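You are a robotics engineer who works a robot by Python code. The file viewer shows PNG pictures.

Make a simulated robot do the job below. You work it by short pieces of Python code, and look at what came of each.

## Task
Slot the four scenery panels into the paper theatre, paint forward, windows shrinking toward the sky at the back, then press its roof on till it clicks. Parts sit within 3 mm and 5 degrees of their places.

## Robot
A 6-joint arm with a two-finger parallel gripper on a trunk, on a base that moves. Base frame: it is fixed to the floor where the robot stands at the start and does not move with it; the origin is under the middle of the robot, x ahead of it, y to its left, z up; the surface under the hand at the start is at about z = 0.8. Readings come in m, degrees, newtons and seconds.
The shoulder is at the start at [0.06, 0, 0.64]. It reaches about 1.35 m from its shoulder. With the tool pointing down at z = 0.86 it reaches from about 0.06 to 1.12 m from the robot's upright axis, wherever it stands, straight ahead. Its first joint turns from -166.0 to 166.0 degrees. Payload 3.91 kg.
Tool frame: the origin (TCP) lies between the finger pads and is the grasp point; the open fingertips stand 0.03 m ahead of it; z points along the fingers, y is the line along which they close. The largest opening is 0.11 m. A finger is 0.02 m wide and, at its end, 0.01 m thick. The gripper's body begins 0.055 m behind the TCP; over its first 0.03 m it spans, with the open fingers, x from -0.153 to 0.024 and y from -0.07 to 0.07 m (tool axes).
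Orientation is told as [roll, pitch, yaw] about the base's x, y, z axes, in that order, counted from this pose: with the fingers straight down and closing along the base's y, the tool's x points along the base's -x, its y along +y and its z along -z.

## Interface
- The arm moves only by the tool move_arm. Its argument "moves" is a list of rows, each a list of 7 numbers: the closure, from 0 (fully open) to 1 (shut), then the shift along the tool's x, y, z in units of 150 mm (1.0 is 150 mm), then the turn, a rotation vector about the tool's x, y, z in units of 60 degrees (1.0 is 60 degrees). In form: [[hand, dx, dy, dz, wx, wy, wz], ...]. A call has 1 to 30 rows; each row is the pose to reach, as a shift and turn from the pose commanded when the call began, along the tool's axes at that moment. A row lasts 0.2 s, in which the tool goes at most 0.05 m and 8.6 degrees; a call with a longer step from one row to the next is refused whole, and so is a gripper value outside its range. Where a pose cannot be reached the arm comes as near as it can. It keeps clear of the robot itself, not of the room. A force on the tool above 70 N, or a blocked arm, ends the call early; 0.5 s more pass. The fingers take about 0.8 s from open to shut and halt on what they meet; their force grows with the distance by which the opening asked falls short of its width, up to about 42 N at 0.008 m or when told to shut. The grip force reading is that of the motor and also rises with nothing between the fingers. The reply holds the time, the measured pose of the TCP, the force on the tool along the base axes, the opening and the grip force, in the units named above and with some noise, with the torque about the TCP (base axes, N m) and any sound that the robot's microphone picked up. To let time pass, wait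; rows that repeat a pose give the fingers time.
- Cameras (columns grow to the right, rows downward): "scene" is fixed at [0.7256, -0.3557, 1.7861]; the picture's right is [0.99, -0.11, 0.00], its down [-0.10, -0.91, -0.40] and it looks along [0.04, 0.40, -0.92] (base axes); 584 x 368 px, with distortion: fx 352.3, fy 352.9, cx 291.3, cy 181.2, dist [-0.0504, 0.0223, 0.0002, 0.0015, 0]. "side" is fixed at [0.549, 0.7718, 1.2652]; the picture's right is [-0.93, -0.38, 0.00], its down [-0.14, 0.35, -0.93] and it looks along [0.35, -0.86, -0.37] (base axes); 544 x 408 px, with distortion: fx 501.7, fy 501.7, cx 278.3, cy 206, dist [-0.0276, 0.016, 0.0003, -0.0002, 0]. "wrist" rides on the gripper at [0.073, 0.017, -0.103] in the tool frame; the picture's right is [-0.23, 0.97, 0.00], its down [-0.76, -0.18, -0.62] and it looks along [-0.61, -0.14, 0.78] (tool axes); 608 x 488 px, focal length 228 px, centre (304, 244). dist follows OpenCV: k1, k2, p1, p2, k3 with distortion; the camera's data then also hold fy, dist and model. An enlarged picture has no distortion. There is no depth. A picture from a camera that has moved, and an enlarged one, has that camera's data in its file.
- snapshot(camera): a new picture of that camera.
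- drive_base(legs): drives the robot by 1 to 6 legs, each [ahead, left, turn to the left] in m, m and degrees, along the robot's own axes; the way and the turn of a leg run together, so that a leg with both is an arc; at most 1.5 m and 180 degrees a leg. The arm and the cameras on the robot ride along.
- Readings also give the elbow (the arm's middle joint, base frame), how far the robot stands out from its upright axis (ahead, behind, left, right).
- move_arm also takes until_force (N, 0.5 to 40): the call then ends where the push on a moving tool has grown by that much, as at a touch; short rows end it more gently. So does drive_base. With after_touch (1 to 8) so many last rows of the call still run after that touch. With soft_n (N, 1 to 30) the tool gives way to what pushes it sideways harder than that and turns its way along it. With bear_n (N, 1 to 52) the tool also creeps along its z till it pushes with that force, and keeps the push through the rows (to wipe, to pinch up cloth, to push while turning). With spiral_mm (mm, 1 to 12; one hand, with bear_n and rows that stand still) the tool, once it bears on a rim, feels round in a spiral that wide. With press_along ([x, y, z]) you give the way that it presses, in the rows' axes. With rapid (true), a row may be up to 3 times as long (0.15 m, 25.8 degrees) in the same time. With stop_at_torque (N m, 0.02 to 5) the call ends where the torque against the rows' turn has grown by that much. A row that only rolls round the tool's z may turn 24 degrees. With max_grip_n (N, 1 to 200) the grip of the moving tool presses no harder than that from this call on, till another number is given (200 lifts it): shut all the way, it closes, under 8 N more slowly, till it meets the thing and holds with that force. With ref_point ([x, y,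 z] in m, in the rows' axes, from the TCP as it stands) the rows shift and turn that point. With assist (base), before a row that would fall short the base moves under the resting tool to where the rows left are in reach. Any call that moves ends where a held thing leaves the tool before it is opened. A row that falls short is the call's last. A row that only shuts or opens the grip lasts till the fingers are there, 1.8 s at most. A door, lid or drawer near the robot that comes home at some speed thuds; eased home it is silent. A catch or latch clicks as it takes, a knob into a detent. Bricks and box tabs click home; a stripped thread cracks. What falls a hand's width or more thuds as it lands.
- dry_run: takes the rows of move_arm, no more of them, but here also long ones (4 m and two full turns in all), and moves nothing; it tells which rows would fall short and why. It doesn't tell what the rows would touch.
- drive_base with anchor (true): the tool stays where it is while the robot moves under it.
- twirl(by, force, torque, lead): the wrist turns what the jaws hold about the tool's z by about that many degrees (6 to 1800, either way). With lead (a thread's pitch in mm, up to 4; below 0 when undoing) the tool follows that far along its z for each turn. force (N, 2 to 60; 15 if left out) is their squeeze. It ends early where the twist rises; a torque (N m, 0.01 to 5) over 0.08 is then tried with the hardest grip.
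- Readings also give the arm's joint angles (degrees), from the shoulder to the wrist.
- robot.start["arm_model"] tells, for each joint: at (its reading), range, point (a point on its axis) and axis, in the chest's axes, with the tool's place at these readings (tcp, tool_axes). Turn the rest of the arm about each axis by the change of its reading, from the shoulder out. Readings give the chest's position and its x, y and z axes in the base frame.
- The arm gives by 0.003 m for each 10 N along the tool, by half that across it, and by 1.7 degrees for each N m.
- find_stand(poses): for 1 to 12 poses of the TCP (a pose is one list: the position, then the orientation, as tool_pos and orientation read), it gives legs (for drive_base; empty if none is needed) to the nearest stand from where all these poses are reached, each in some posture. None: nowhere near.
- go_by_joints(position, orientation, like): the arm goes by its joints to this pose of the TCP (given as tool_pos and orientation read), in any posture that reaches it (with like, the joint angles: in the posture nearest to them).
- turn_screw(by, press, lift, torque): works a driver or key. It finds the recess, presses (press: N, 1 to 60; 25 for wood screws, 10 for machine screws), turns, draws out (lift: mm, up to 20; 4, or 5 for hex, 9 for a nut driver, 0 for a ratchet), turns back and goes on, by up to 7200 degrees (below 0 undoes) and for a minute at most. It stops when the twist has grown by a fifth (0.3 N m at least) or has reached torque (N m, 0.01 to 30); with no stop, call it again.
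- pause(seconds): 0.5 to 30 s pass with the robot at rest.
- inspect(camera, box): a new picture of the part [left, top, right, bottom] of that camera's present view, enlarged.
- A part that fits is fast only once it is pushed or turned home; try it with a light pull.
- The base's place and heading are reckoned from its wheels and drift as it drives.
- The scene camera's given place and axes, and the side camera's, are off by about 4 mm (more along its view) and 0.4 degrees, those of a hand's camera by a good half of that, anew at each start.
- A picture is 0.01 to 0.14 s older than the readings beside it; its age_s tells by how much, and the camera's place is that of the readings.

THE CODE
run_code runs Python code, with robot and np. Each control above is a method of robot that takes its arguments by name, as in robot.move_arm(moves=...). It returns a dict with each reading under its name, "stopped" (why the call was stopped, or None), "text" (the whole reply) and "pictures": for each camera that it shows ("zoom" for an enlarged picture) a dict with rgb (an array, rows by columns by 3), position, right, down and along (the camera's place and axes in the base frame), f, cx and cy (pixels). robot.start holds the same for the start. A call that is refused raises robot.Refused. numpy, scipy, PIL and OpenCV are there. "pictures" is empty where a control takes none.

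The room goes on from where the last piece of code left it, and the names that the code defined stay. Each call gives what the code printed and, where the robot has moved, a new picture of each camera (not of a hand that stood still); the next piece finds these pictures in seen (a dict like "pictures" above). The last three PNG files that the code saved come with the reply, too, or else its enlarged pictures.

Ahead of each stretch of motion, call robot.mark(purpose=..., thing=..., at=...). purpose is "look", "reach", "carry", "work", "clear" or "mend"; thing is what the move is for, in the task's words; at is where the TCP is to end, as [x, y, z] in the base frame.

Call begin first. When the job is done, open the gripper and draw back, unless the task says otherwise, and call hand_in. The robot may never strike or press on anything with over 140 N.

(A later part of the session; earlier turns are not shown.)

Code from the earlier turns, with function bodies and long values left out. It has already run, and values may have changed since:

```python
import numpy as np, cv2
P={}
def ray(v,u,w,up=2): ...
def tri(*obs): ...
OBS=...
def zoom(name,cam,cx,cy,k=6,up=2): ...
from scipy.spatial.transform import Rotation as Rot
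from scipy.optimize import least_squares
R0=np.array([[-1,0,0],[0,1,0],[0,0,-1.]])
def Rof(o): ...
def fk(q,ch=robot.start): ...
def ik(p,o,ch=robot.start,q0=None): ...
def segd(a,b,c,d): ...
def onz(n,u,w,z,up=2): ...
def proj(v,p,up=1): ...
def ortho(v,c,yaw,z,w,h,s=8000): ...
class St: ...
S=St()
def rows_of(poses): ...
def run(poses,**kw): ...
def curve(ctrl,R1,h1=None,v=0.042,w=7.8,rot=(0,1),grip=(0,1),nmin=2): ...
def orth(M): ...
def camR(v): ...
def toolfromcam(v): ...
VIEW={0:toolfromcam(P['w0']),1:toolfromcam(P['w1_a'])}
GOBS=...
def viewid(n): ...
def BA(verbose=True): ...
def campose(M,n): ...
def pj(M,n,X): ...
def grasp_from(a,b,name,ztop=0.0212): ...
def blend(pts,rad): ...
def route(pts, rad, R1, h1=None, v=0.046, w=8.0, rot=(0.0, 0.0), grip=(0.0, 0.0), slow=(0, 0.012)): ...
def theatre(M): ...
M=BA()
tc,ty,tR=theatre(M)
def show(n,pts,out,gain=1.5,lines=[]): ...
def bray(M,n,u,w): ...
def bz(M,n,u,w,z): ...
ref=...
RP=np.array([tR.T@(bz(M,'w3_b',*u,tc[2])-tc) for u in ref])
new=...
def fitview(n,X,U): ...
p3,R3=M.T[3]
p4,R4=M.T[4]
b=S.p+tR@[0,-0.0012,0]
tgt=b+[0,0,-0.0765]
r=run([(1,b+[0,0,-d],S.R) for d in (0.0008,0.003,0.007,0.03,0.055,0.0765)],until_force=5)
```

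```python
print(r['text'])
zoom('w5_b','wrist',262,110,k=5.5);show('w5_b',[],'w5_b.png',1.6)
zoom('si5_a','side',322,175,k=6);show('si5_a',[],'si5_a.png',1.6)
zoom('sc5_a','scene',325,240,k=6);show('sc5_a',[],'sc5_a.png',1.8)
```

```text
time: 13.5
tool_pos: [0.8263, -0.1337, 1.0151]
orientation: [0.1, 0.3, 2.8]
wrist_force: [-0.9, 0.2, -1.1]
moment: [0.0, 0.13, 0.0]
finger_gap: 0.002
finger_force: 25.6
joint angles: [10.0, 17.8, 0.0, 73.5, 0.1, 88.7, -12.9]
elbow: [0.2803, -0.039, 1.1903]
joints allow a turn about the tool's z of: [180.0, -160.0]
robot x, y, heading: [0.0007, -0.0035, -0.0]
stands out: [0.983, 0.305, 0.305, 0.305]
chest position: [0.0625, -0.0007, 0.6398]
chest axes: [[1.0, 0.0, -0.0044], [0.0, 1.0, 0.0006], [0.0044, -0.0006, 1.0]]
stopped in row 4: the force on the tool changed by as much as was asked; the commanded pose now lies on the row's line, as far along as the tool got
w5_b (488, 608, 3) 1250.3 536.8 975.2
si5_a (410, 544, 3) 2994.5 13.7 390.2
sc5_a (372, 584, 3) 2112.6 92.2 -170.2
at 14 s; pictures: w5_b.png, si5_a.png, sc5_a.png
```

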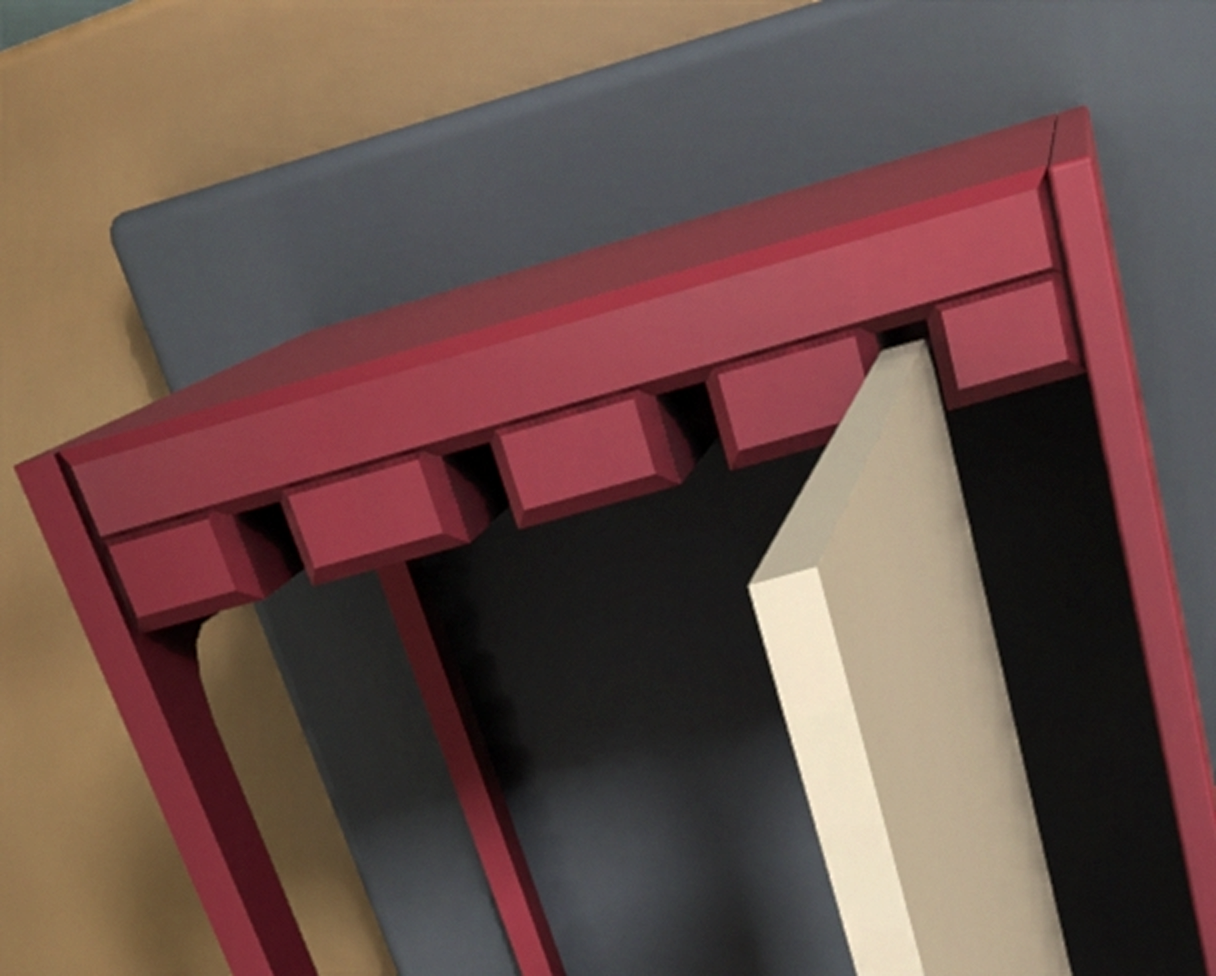

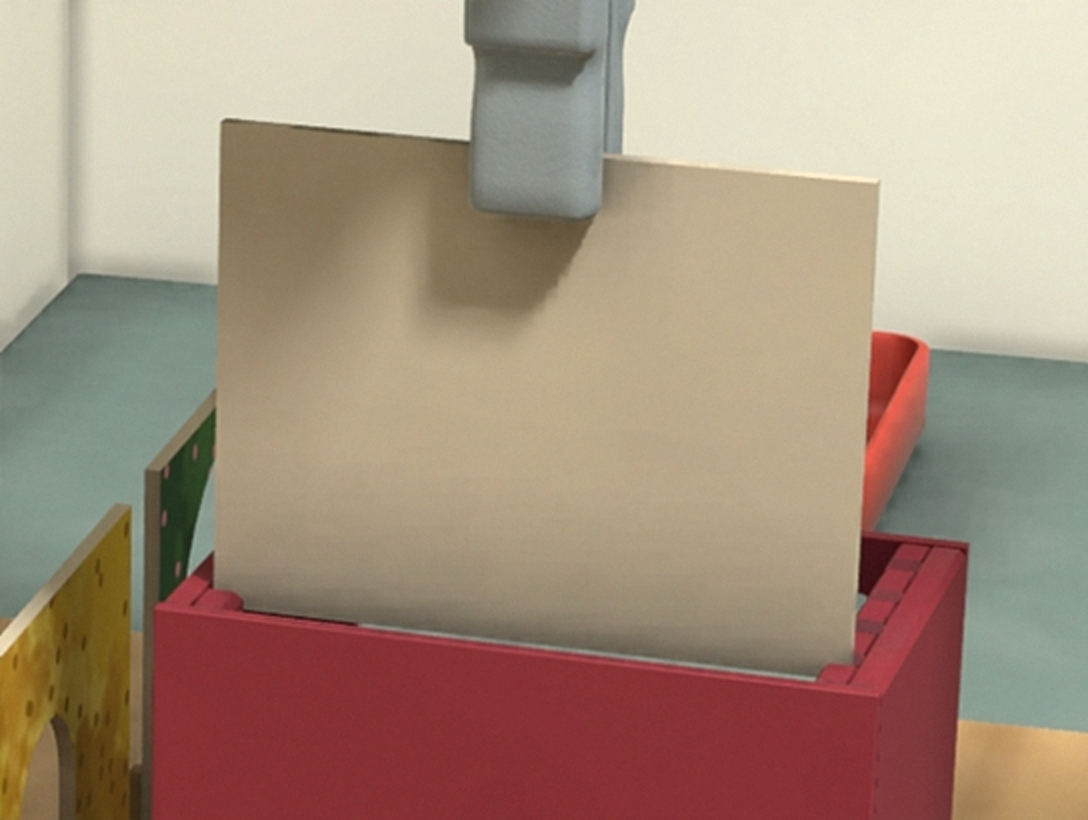

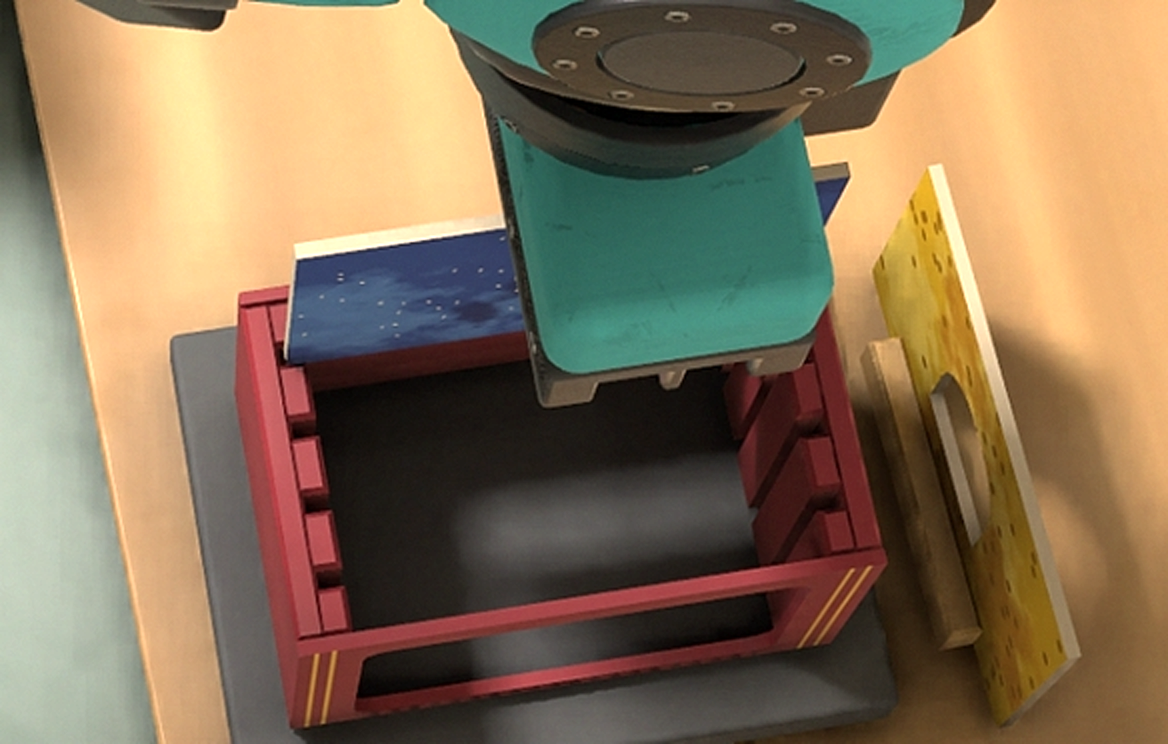

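```python
S.p=b+[0,0,-0.007]
b2=b+tR@[-0.0009,0.0002,0];tgt=b2+[0,0,-0.0765]
robot.mark(purpose='carry',thing='sky scenery panel (blue)',at=tgt.tolist())
r=run([(1,b2+[0,0,-d],S.R) for d in (0.0085,0.03,0.055,0.0765)],until_force=6)
zoom('w6_b','wrist',255,170,k=2)
zoom('si6_a','side',322,195,k=6)
print(toolfromcam(P['w6_b'])[0])
```

```text
cmd [ 0.8263 -0.135   0.9423] | None {'time': 16.9, 'tool_pos': [0.8234, -0.1346, 0.9448], 'orientation': [0.1, 0.1, 3.0], 'wrist_force': [-0.4, 0.4, 0.2], 'moment': [0.03, 0.01, 0.01], 'finger_gap': 0.002, 'finger_force': 26.6} []
w6_b (488, 608, 3) 456.5 402.0 392.0
si6_a (410, 544, 3) 2994.5 13.7 270.5
[ 0.8229 -0.1338  0.9444]
at 17 s; pictures: scene, wrist, side, w6_b.png, si6_a.png
```

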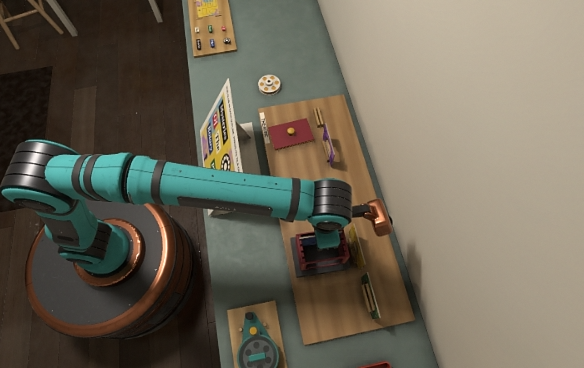

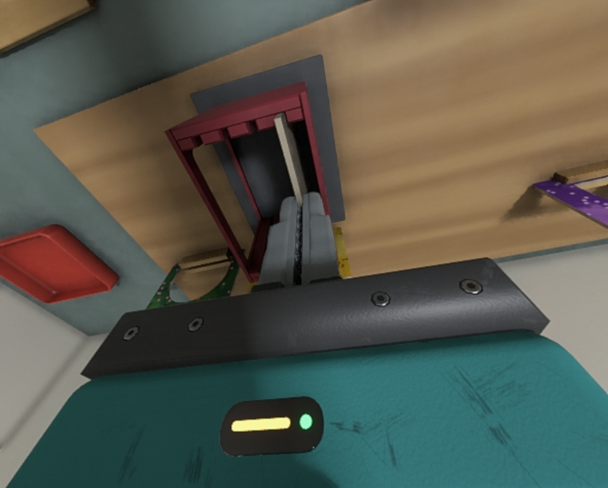

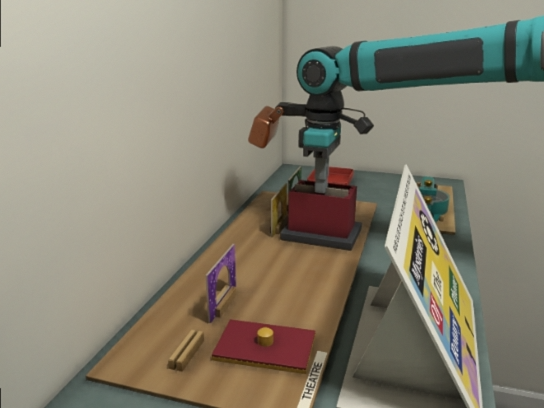

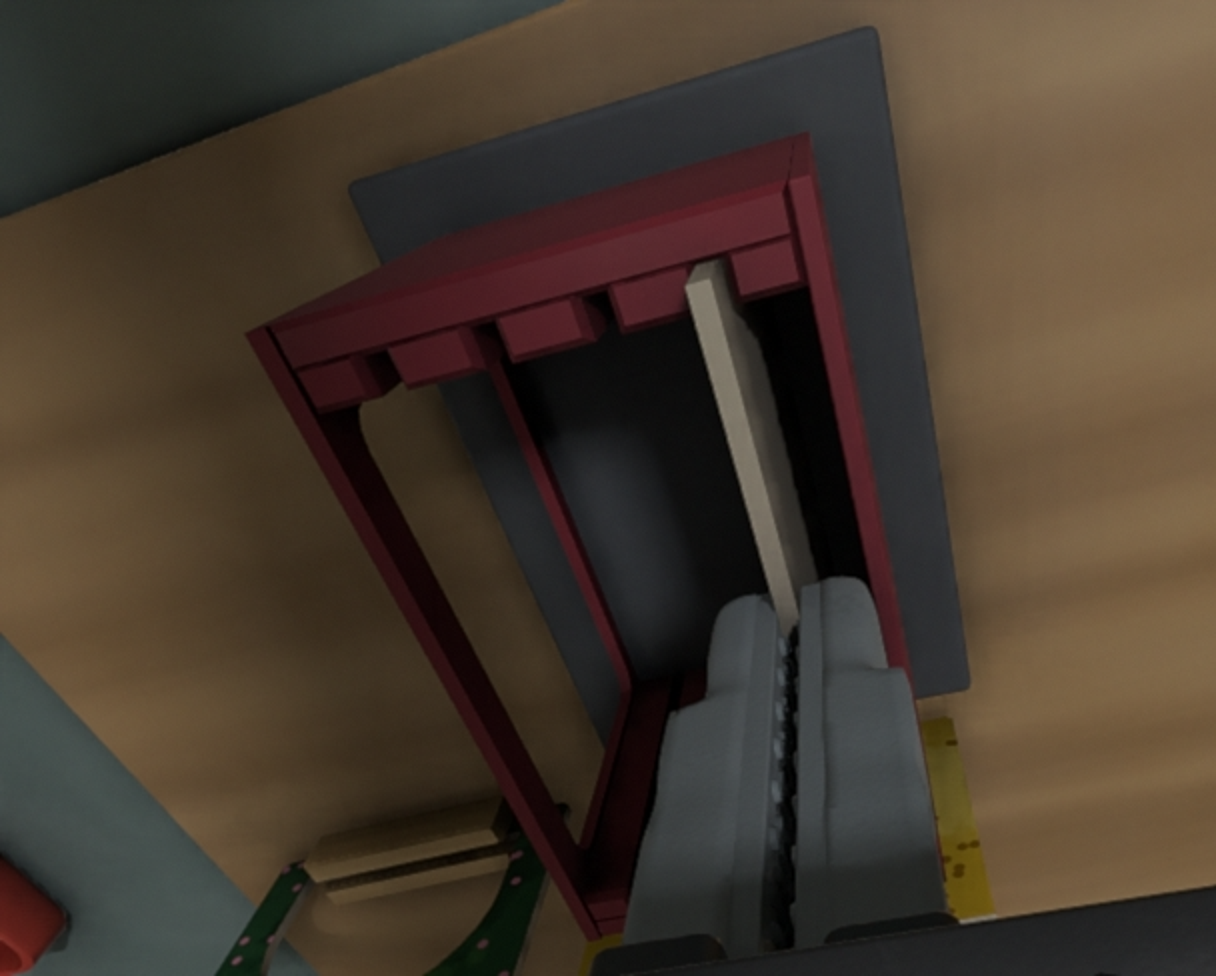

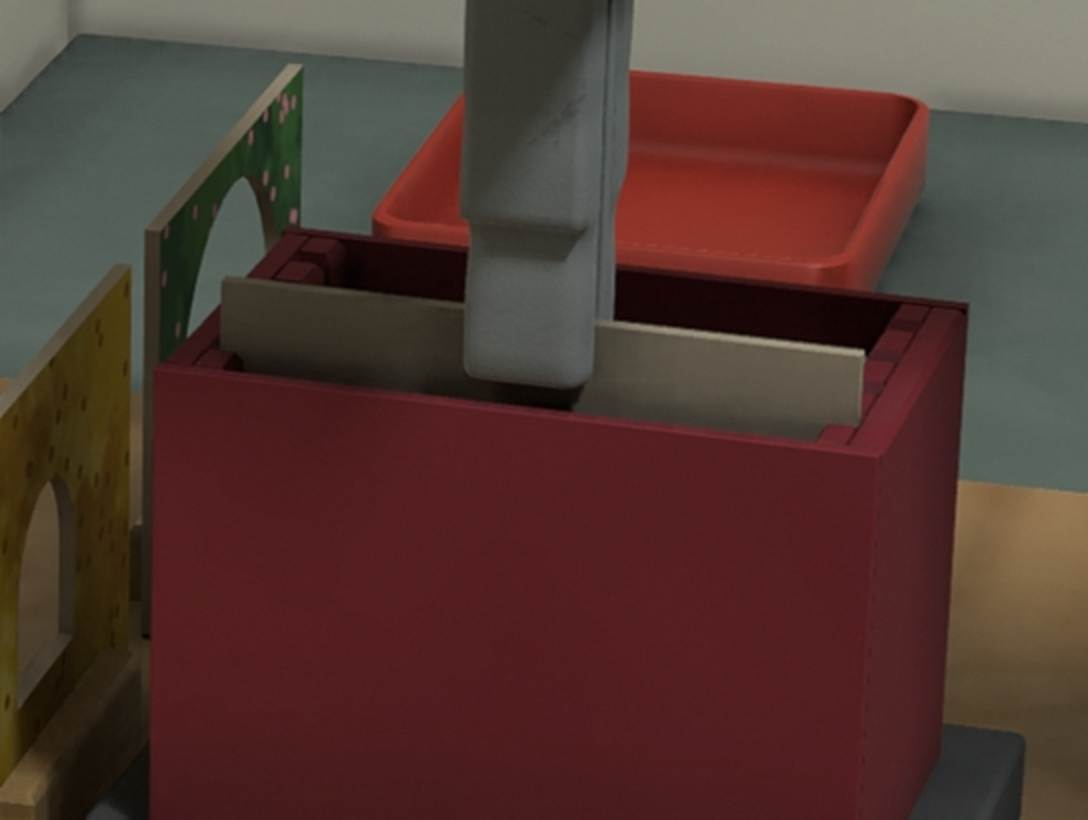

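```python
SLOT0=tgt.copy();RS=S.R.copy()
robot.mark(purpose='clear',thing='sky scenery panel (blue)',at=S.p.tolist())
r=run([(0.86,S.p,S.R)])
OFF=np.array([-0.0025,0.0007,0.001])
a,b=M.X['ye_p'],M.X['ye_m'];c=(a+b)/2;yw=np.degrees(np.arctan2(b[1]-a[1],b[0]-a[0]));print(c,yw)
tgt=np.array([c[0],c[1],0.940])-OFF
ps=route([[S.p[0],S.p[1],0.98],[tgt[0],tgt[1],0.98],tgt],[(0.02,0.04),(0.035,0.03)],Rof([0,0,yw]),0.8,rot=(0.02,0.02))
robot.mark(purpose='reach',thing='scenery panel with the smallest window (yellow)',at=tgt.tolist())
r=run(ps)
zoom('w7_a','wrist',265,170,k=2.2)
zoom('si7_a','side',310,195,k=5)
print(toolfromcam(P['w7_a'])[0])
```

```text
cmd [ 0.8263 -0.135   0.9423] | None {'time': 17.4, 'tool_pos': [0.8239, -0.1347, 0.9467], 'orientation': [0.1, 0.1, 3.0], 'wrist_force': [-0.3, -0.1, 0.8], 'moment': [0.0, -0.01, 0.01], 'finger_gap': 0.0151, 'finger_force': 0.2} ['mean force: [0.06, 0.65, 0.17]']
[ 0.9229 -0.1579  0.8929] -84.54490183911781
cmd [ 0.9254 -0.1586  0.939 ] | None {'time': 20.9, 'tool_pos': [0.9239, -0.1587, 0.9411], 'orientation': [0.2, 0.2, -84.6], 'wrist_force': [0.0, -0.6, -0.3], 'moment': [0.02, -0.04, -0.01], 'finger_gap': 0.0209, 'finger_force': 0.0} []
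w7_a (488, 608, 3) 501.8 389.7 406.7
si7_a (410, 544, 3) 2500.6 111.0 259.7
[ 0.9229 -0.1585  0.9405]
at 21 s; pictures: scene, wrist, side, w7_a.png, si7_a.png
```

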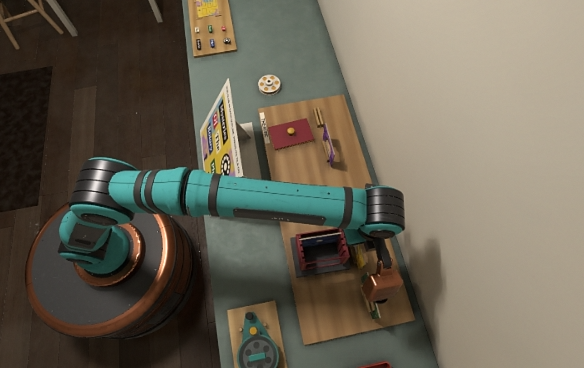

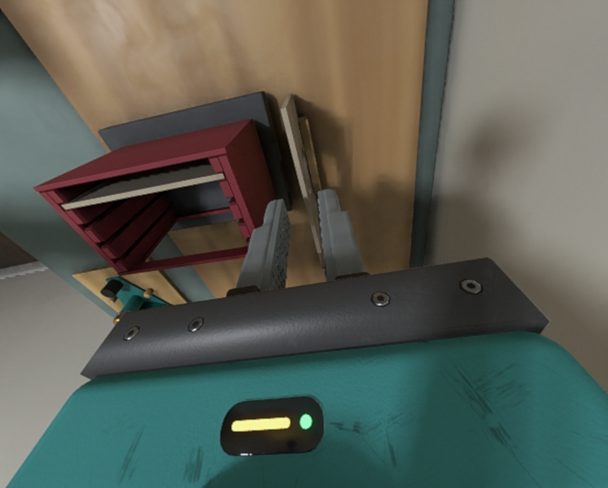

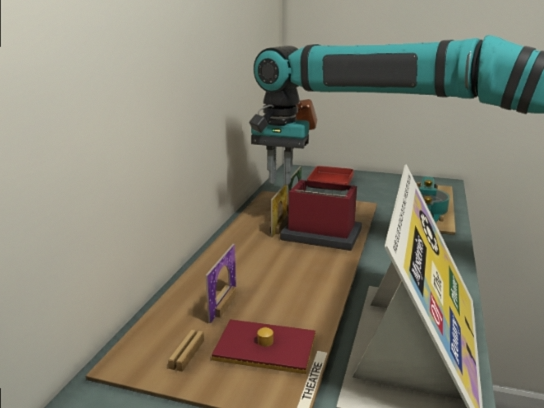

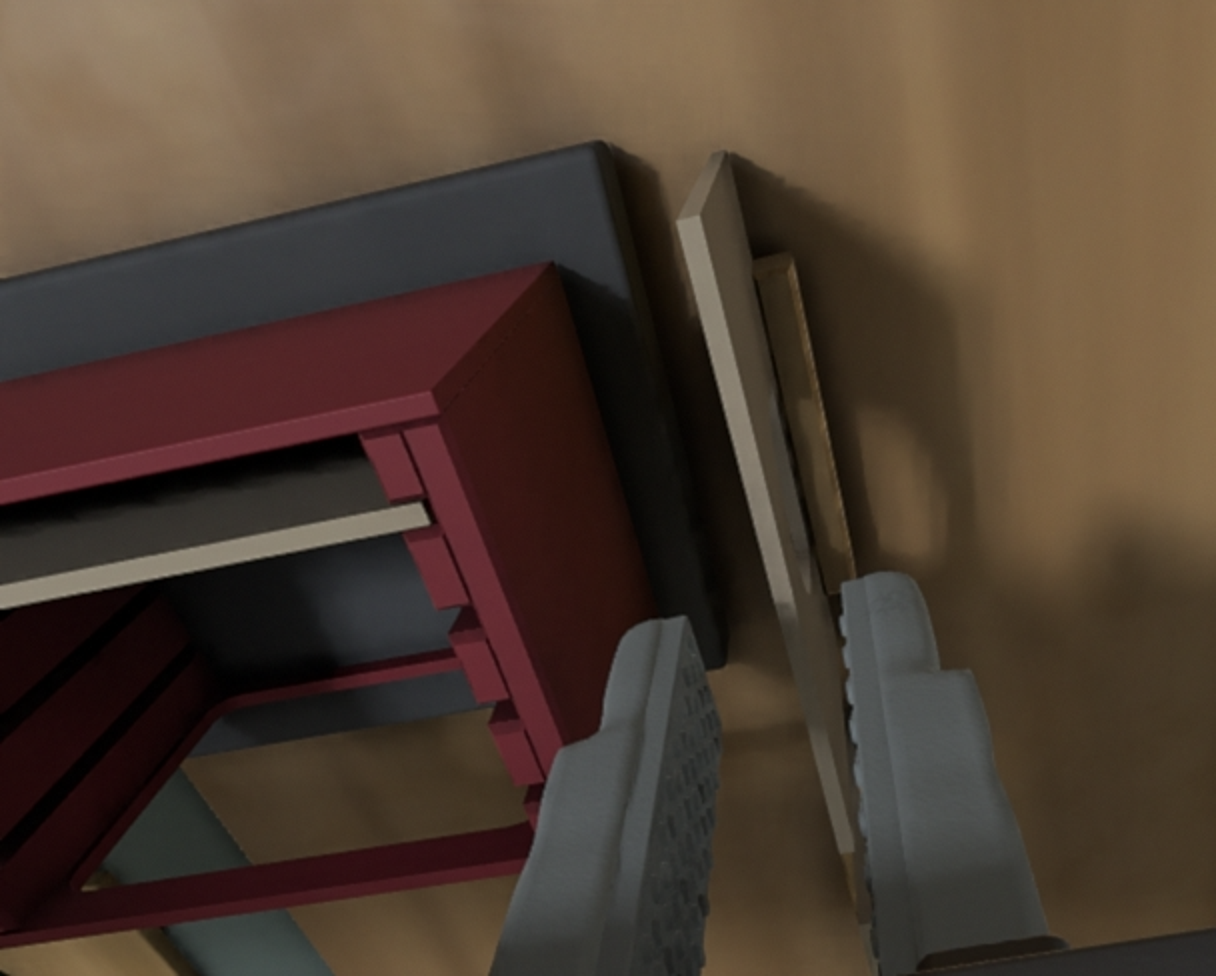

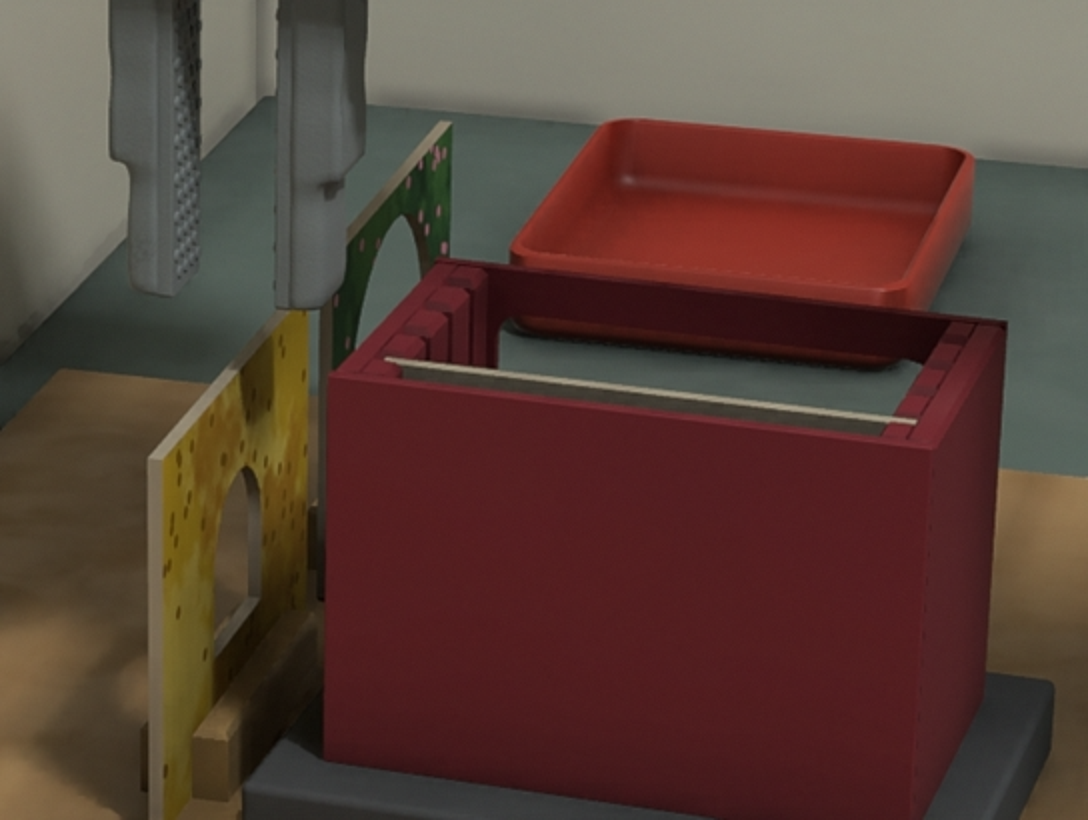

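```python
VIEW[7]=toolfromcam(P['w7_a']);P['w7']=seen['wrist']
OBS['ye_p'].append(('w7_a',688,220));OBS['ye_m'].append(('w7_a',846.5,853));OBS['th_pp'].append(('w7_a',432,390))
OBS['thb_pp']=[('w7_a',553,262),('si_th',164,613)]
OBS['th_mp'].append(('w7',2*34,2*188))
OBS['gr_m']=[('sc_gr',689,629.5),('si7_a',446,122)]
GOBS+=[((1,.0105),'si7_a',173,296,4),((1,-.0105),'si7_a',277,307,4),((1,-.0105),'w7_a',686,616,4),((1,.0105),'w7_a',841,583,4)]
M=BA();tc,ty,tR=theatre(M);print(tc,ty)
p,R=M.T[7];a,b=[R.T@(M.X[k]-p) for k in ['ye_p','ye_m']];print(a,b,np.linalg.norm(a-b))
assert np.abs((a+b)[:2]/2).max()<0.004 and 0.044<a[2]<0.051
r=grasp_from(a,b,'scenery panel with the smallest window (yellow)',ztop=0.0222)
zoom('w8_a','wrist',290,150,k=3)
```

```text
cost 25.58707407626346 131
[[ 1.54  3.95 -6.    0.3  -0.17 -0.2 ]
 [ 0.94  2.99 -0.24 -0.02 -0.05 -0.2 ]
 [-0.82  0.19  2.25  0.07 -0.07 -0.15]
 [ 0.09  0.68  0.09  0.02 -0.03  0.06]
 [ 0.41 -0.74  0.23  0.02  0.04 -0.04]
 [-0.01  0.12 -0.17 -0.04 -0.    0.03]
 [-0.48  0.28  0.13  0.06  0.03 -0.04]] [ 0.0235  0.0252  0.0459 -0.065   0.0095  0.0291  0.0008]
[((1, -0.055), 'w0_L', [4.4, -0.6])]
[ 0.8254 -0.1572  0.9117] 3.1192447725183836
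[0.0546 0.0006 0.0482] [-0.0551  0.0008  0.0475] 0.10965543993458358
shift [-0.0002  0.0007  0.0257] turn -0.10460400703343288
cmd [ 0.9261 -0.1587  0.9133] | None {'time': 22.9, 'tool_pos': [0.925, -0.1597, 0.9154], 'orientation': [-0.2, -0.2, -84.6], 'wrist_force': [0.4, 0.4, 0.1], 'moment': [-0.01, -0.02, 0.03], 'finger_gap': 0.0016, 'finger_force': 41.8} ['mean force: [-0.32, 0.13, 0.05]']
w8_a (488, 608, 3) 683.4 347.4 526.9
at 23 s; pictures: scene, wrist, side, w8_a.png
```

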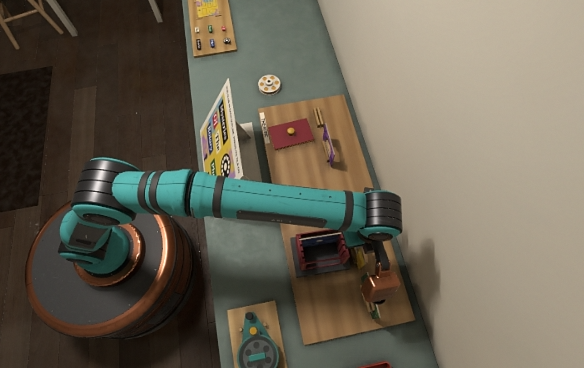

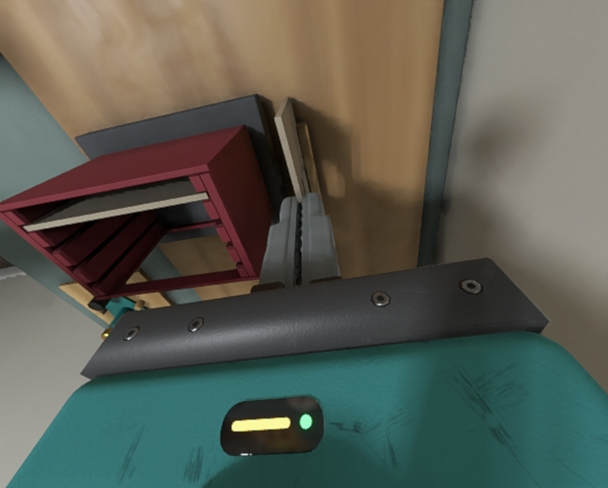

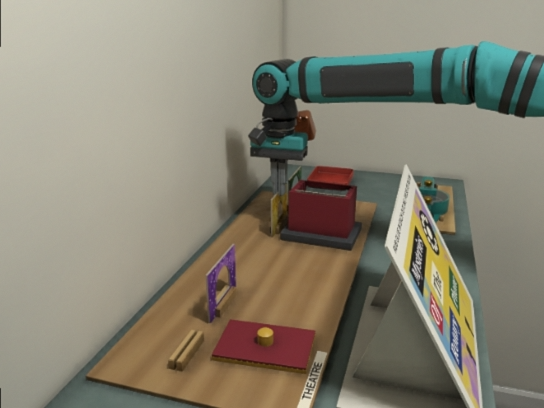

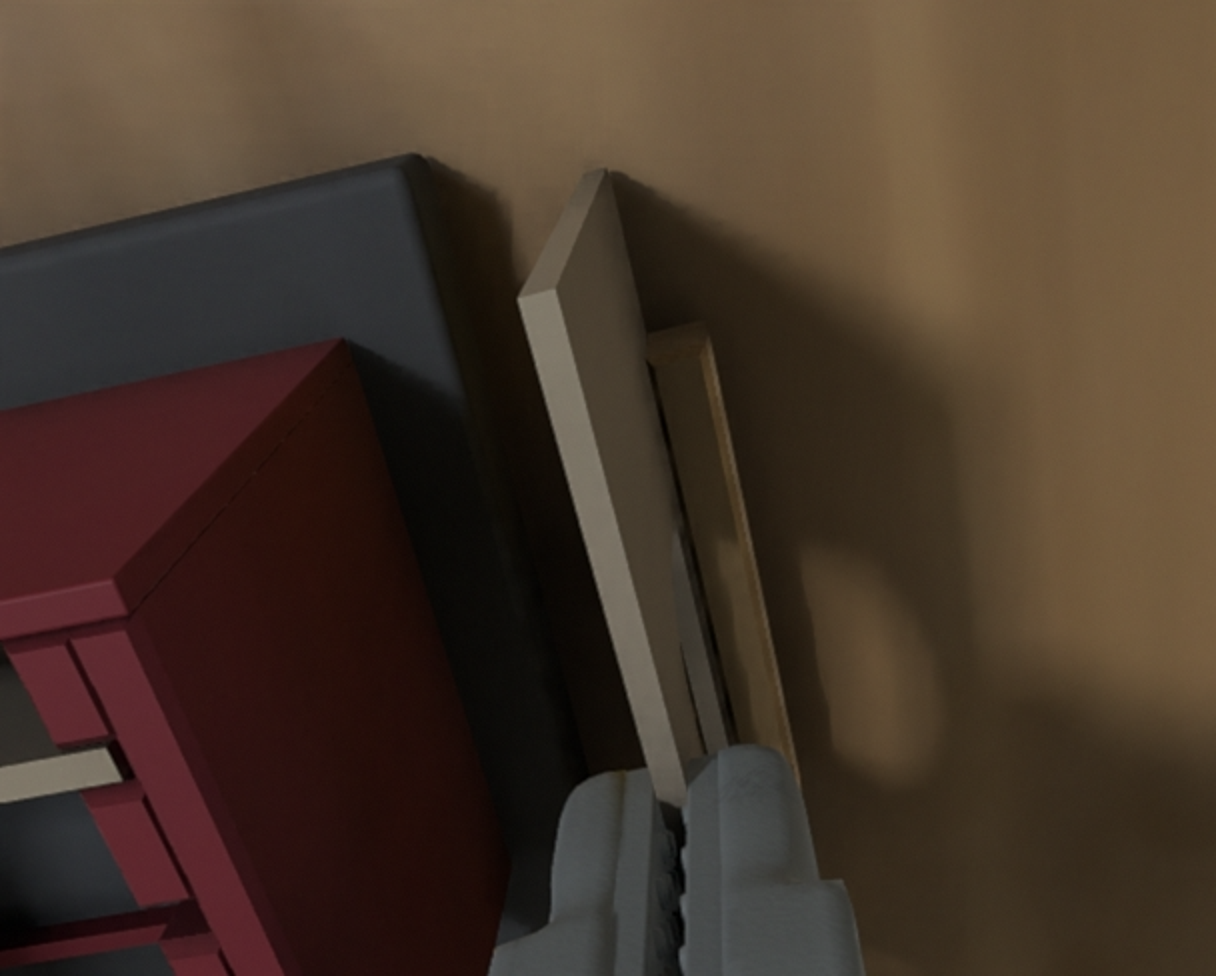

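```python
def slotcmd(i,z):
    q=SLOT0+tR@[0,-0.0159*i,0];q[2]=z;return q
tgt=slotcmd(1,1.024)
ps=route([[S.p[0],S.p[1],1.055],[tgt[0],tgt[1],1.055],tgt],[(0.035,0.04),(0.05,0.025)],RS,rot=(0.112,0.015),slow=(0.025,0.025))
robot.mark(purpose='carry',thing='scenery panel with the smallest window (yellow)',at=tgt.tolist())
r=run(ps)
def look(k):
    zoom(f'w{k}_b','wrist',275,112,k=5);show(f'w{k}_b',[],f'w{k}_b.png',1.5)
    zoom(f'si{k}_a','side',322,173,k=6);show(f'si{k}_a',[],f'si{k}_a.png',1.5)
    zoom(f'sc{k}_a','scene',325,245,k=6);show(f'sc{k}_a',[],f'sc{k}_a.png',1.3)
look(9)
```

```text
cmd [ 0.8271 -0.1509  1.024 ] | None {'time': 26.7, 'tool_pos': [0.826, -0.151, 1.0271], 'orientation': [0.0, 0.1, 2.7], 'wrist_force': [0.8, -0.2, -0.4], 'moment': [-0.02, -0.01, 0.05], 'finger_gap': 0.0017, 'finger_force': 26.2} []
w9_b (488, 608, 3) 1136.7 448.4 901.3
si9_a (410, 544, 3) 2994.5 13.7 402.1
sc9_a (372, 584, 3) 2110.7 92.1 -194.2
at 27 s; pictures: scene, wrist, side, w9_b.png, si9_a.png, sc9_a.png
```

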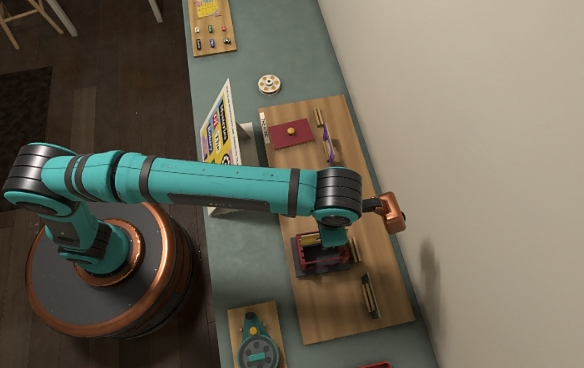

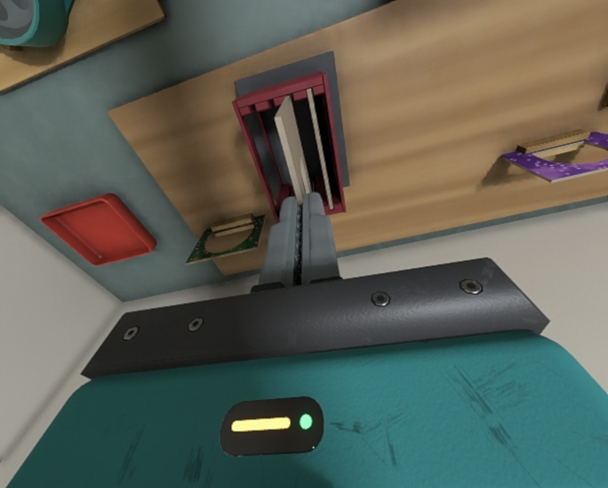

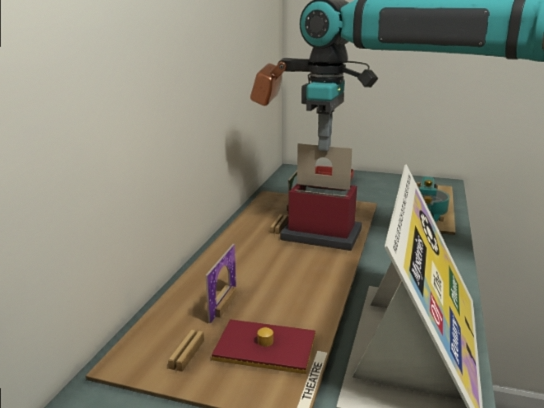

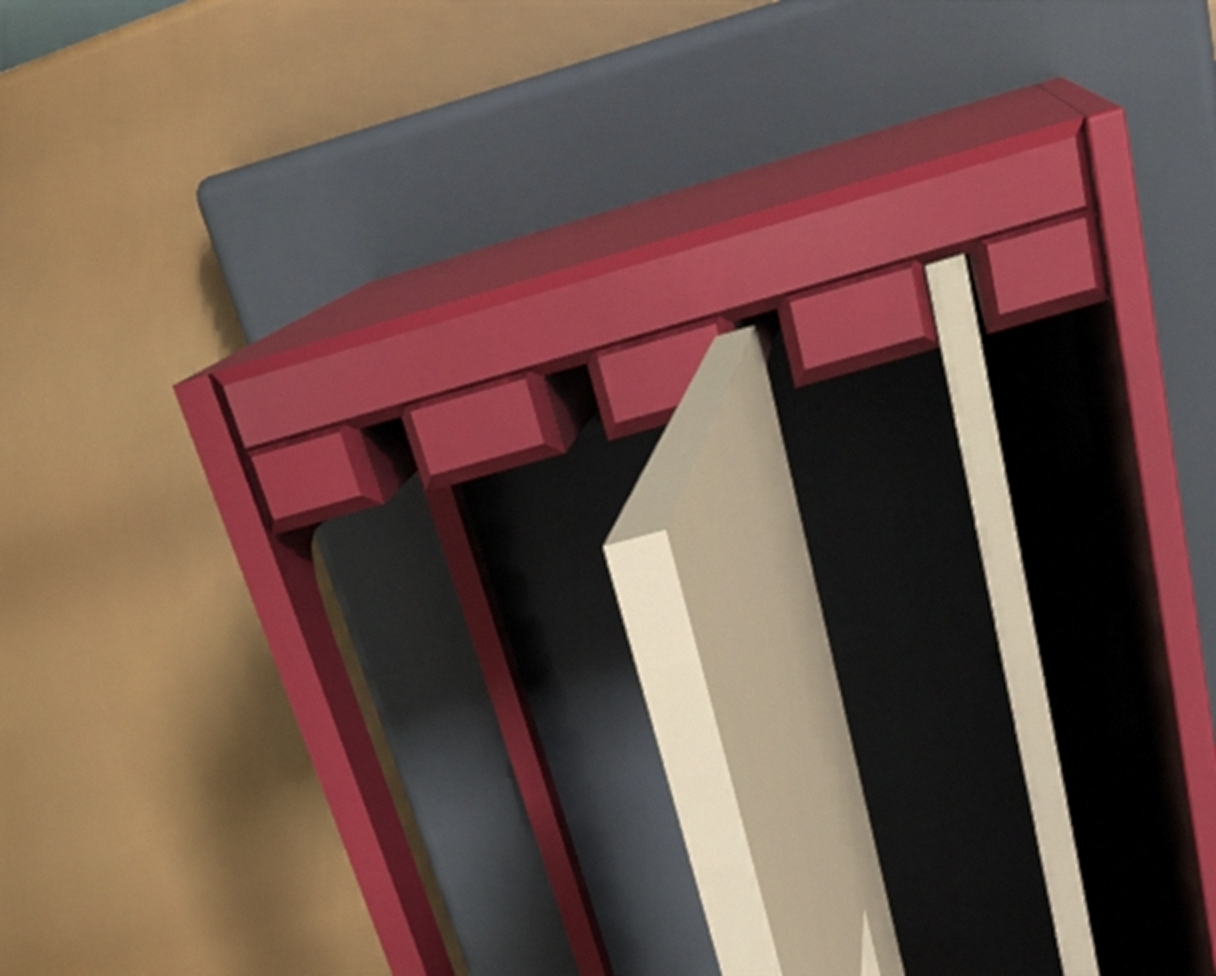

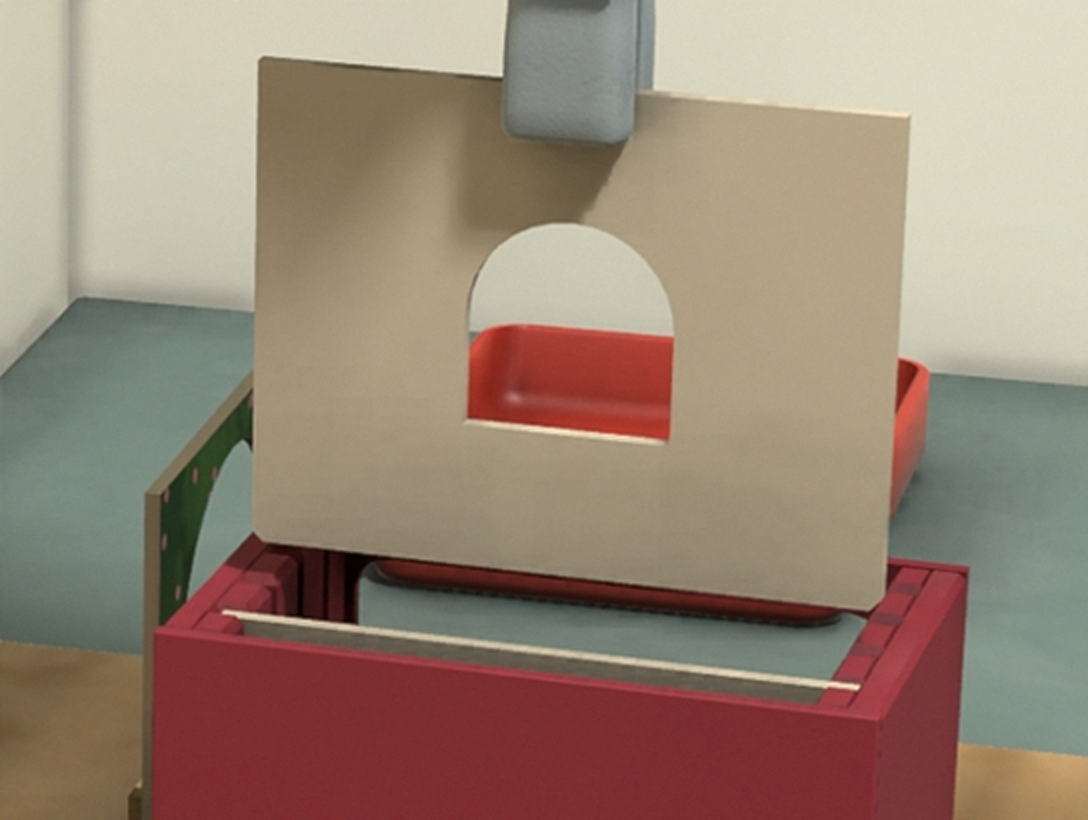

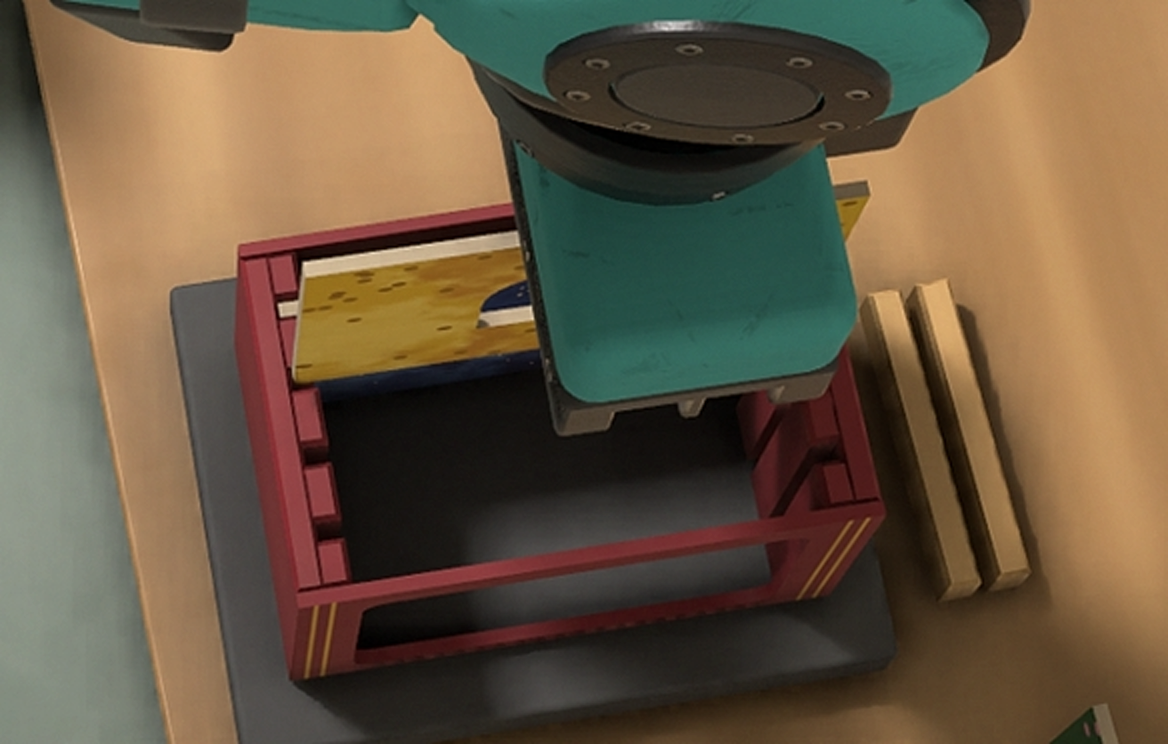

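```python
RP=np.array([tR.T@(bz(M,'w3_b',*u,tc[2])-tc) for u in ref]);print((RP*1000).round(1).T)
def btri(*obs):
    def f(X): return np.concatenate([pj(M,n,X)-[u,w] for n,u,w in obs])
    s=least_squares(f,tri(*obs)[0],x_scale=1e-3);return s.x,s.fun
def panel(k,ribs,mp,pp,bmp,idx=None):
    w,si,sc=f'w{k}_b',f'si{k}_a',f'sc{k}_a'
    fitview(w,tc+(RP if idx is None else RP[idx])@tR.T,np.array(ribs));out=[]
    for nm,o in [('top near',[(w,*mp[0]),(si,*mp[1]),(sc,*mp[2])]),('top far',[(si,*pp[0]),(sc,*pp[1])]),('low near',[(w,*bmp[0]),(si,*bmp[1])])]:
        X,e=btri(*o);q=tR.T@(X-tc)*1000-[0,1.5,0];out.append(q);print(nm,q.round(2),e.round(1))
    return out
SY=np.mean([(RP[1,1]+RP[4,1])/2+.02385,(RP[5,1]+RP[8,1])/2+.00795,(RP[9,1]+RP[12,1])/2-.00795])*1000+np.array([23.85,7.95,-7.95,-23.85]);print(SY)
q=panel(9,[(252,456),(341,431),(363,493),(276,518),(409,411),(526,378),(545,443),(431,476),(596,358),(716,325),(791,305),(912,270),(806,370),(1085,220),(1099,289)],
 [(665,530),(910,118),(302,262)],[(259,59),(867,181)],[(755,326),(883,598)],idx=[0,1,2,3,4,5,6,7,8,9,12,13,14,15,16])
print('blue',tR.T@(btri(('w9_b',945,259),('si9_a',858,688),('sc9_a',278,311))[0]-tc)*1000, tR.T@(btri(('w7_a',426,513),('si9_a',225,612))[0]-tc)*1000)
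```

```text
[[-55.9 -55.9 -51.2 -51.2 -56.  -56.  -51.3 -51.1 -56.  -56.  -51.2 -51.2 -55.9 -56.  -51.1 -55.9 -51.2]
 [-34.9 -27.1 -27.2 -34.9 -21.2 -11.2 -11.4 -21.3  -5.2   4.8   4.5  -5.4  10.5  20.4  10.5  34.5  34.4]
 [  0.    0.    0.    0.    0.    0.    0.    0.    0.    0.    0.    0.    0.    0.    0.    0.    0. ]]
[ 23.5685   7.6685  -8.2315 -24.1315]
fit [-0.75  0.11 -1.3   0.01 -0.01 -0.11] 24.73367980081838
top near [-55.81   6.77  92.47] [ 0.5  0.4  0.7 -0.2 -1.4  1.6]
top far [54.53  5.92 92.15] [ 0.3  0.1  0.3 -0.1]
low near [-55.93   6.8    9.92] [-0.  -0.1 -0.3 -0. ]
blue [-55.8448  23.2478  -0.8218] [54.2361 23.8758 -0.8256]
at 27 s; pictures: none, as the robot has not moved
```

```python
def insert(dx,dy,dyaw,down,gap,name,f=6):
    global B0
    B0=S.p+tR@[dx/1000,dy/1000,0];tgt=B0+[0,0,-down];Rn=Rot.from_euler('z',dyaw,degrees=True).as_matrix()@S.R
    robot.mark(purpose='carry',thing=name,at=tgt.tolist())
    ds=[gap*.3,gap*.75,gap+.002,gap+.006]+list(np.linspace(gap+.006,down,4)[1:])
    return run([(1,B0+[0,0,-d],Rn) for d in ds],until_force=f)
r=insert(0.1,1.5,0.45,0.082,0.007,'scenery panel with the smallest window (yellow)')
zoom('w10_b','wrist',275,170,k=2)
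zoom('si10_a','side',322,195,k=6)
```

```text
cmd [ 0.8245 -0.1497  1.018 ] | stopped in row 5: the force on the tool changed by as much as was asked; the commanded pose now lies on the row's line, as far along as the tool got {'time': 28.4, 'tool_pos': [0.8245, -0.1497, 1.018], 'orientation': [0.1, 0.1, 3.2], 'wrist_force': [0.0, 0.7, -0.2], 'moment': [0.04, -0.05, 0.01], 'finger_gap': 0.0017, 'finger_force': 26.4} []
w10_b (488, 608, 3) 456.5 362.0 392.0
si10_a (410, 544, 3) 2994.5 13.7 270.5
at 28 s; pictures: scene, wrist, side, w10_b.png, si10_a.png
```

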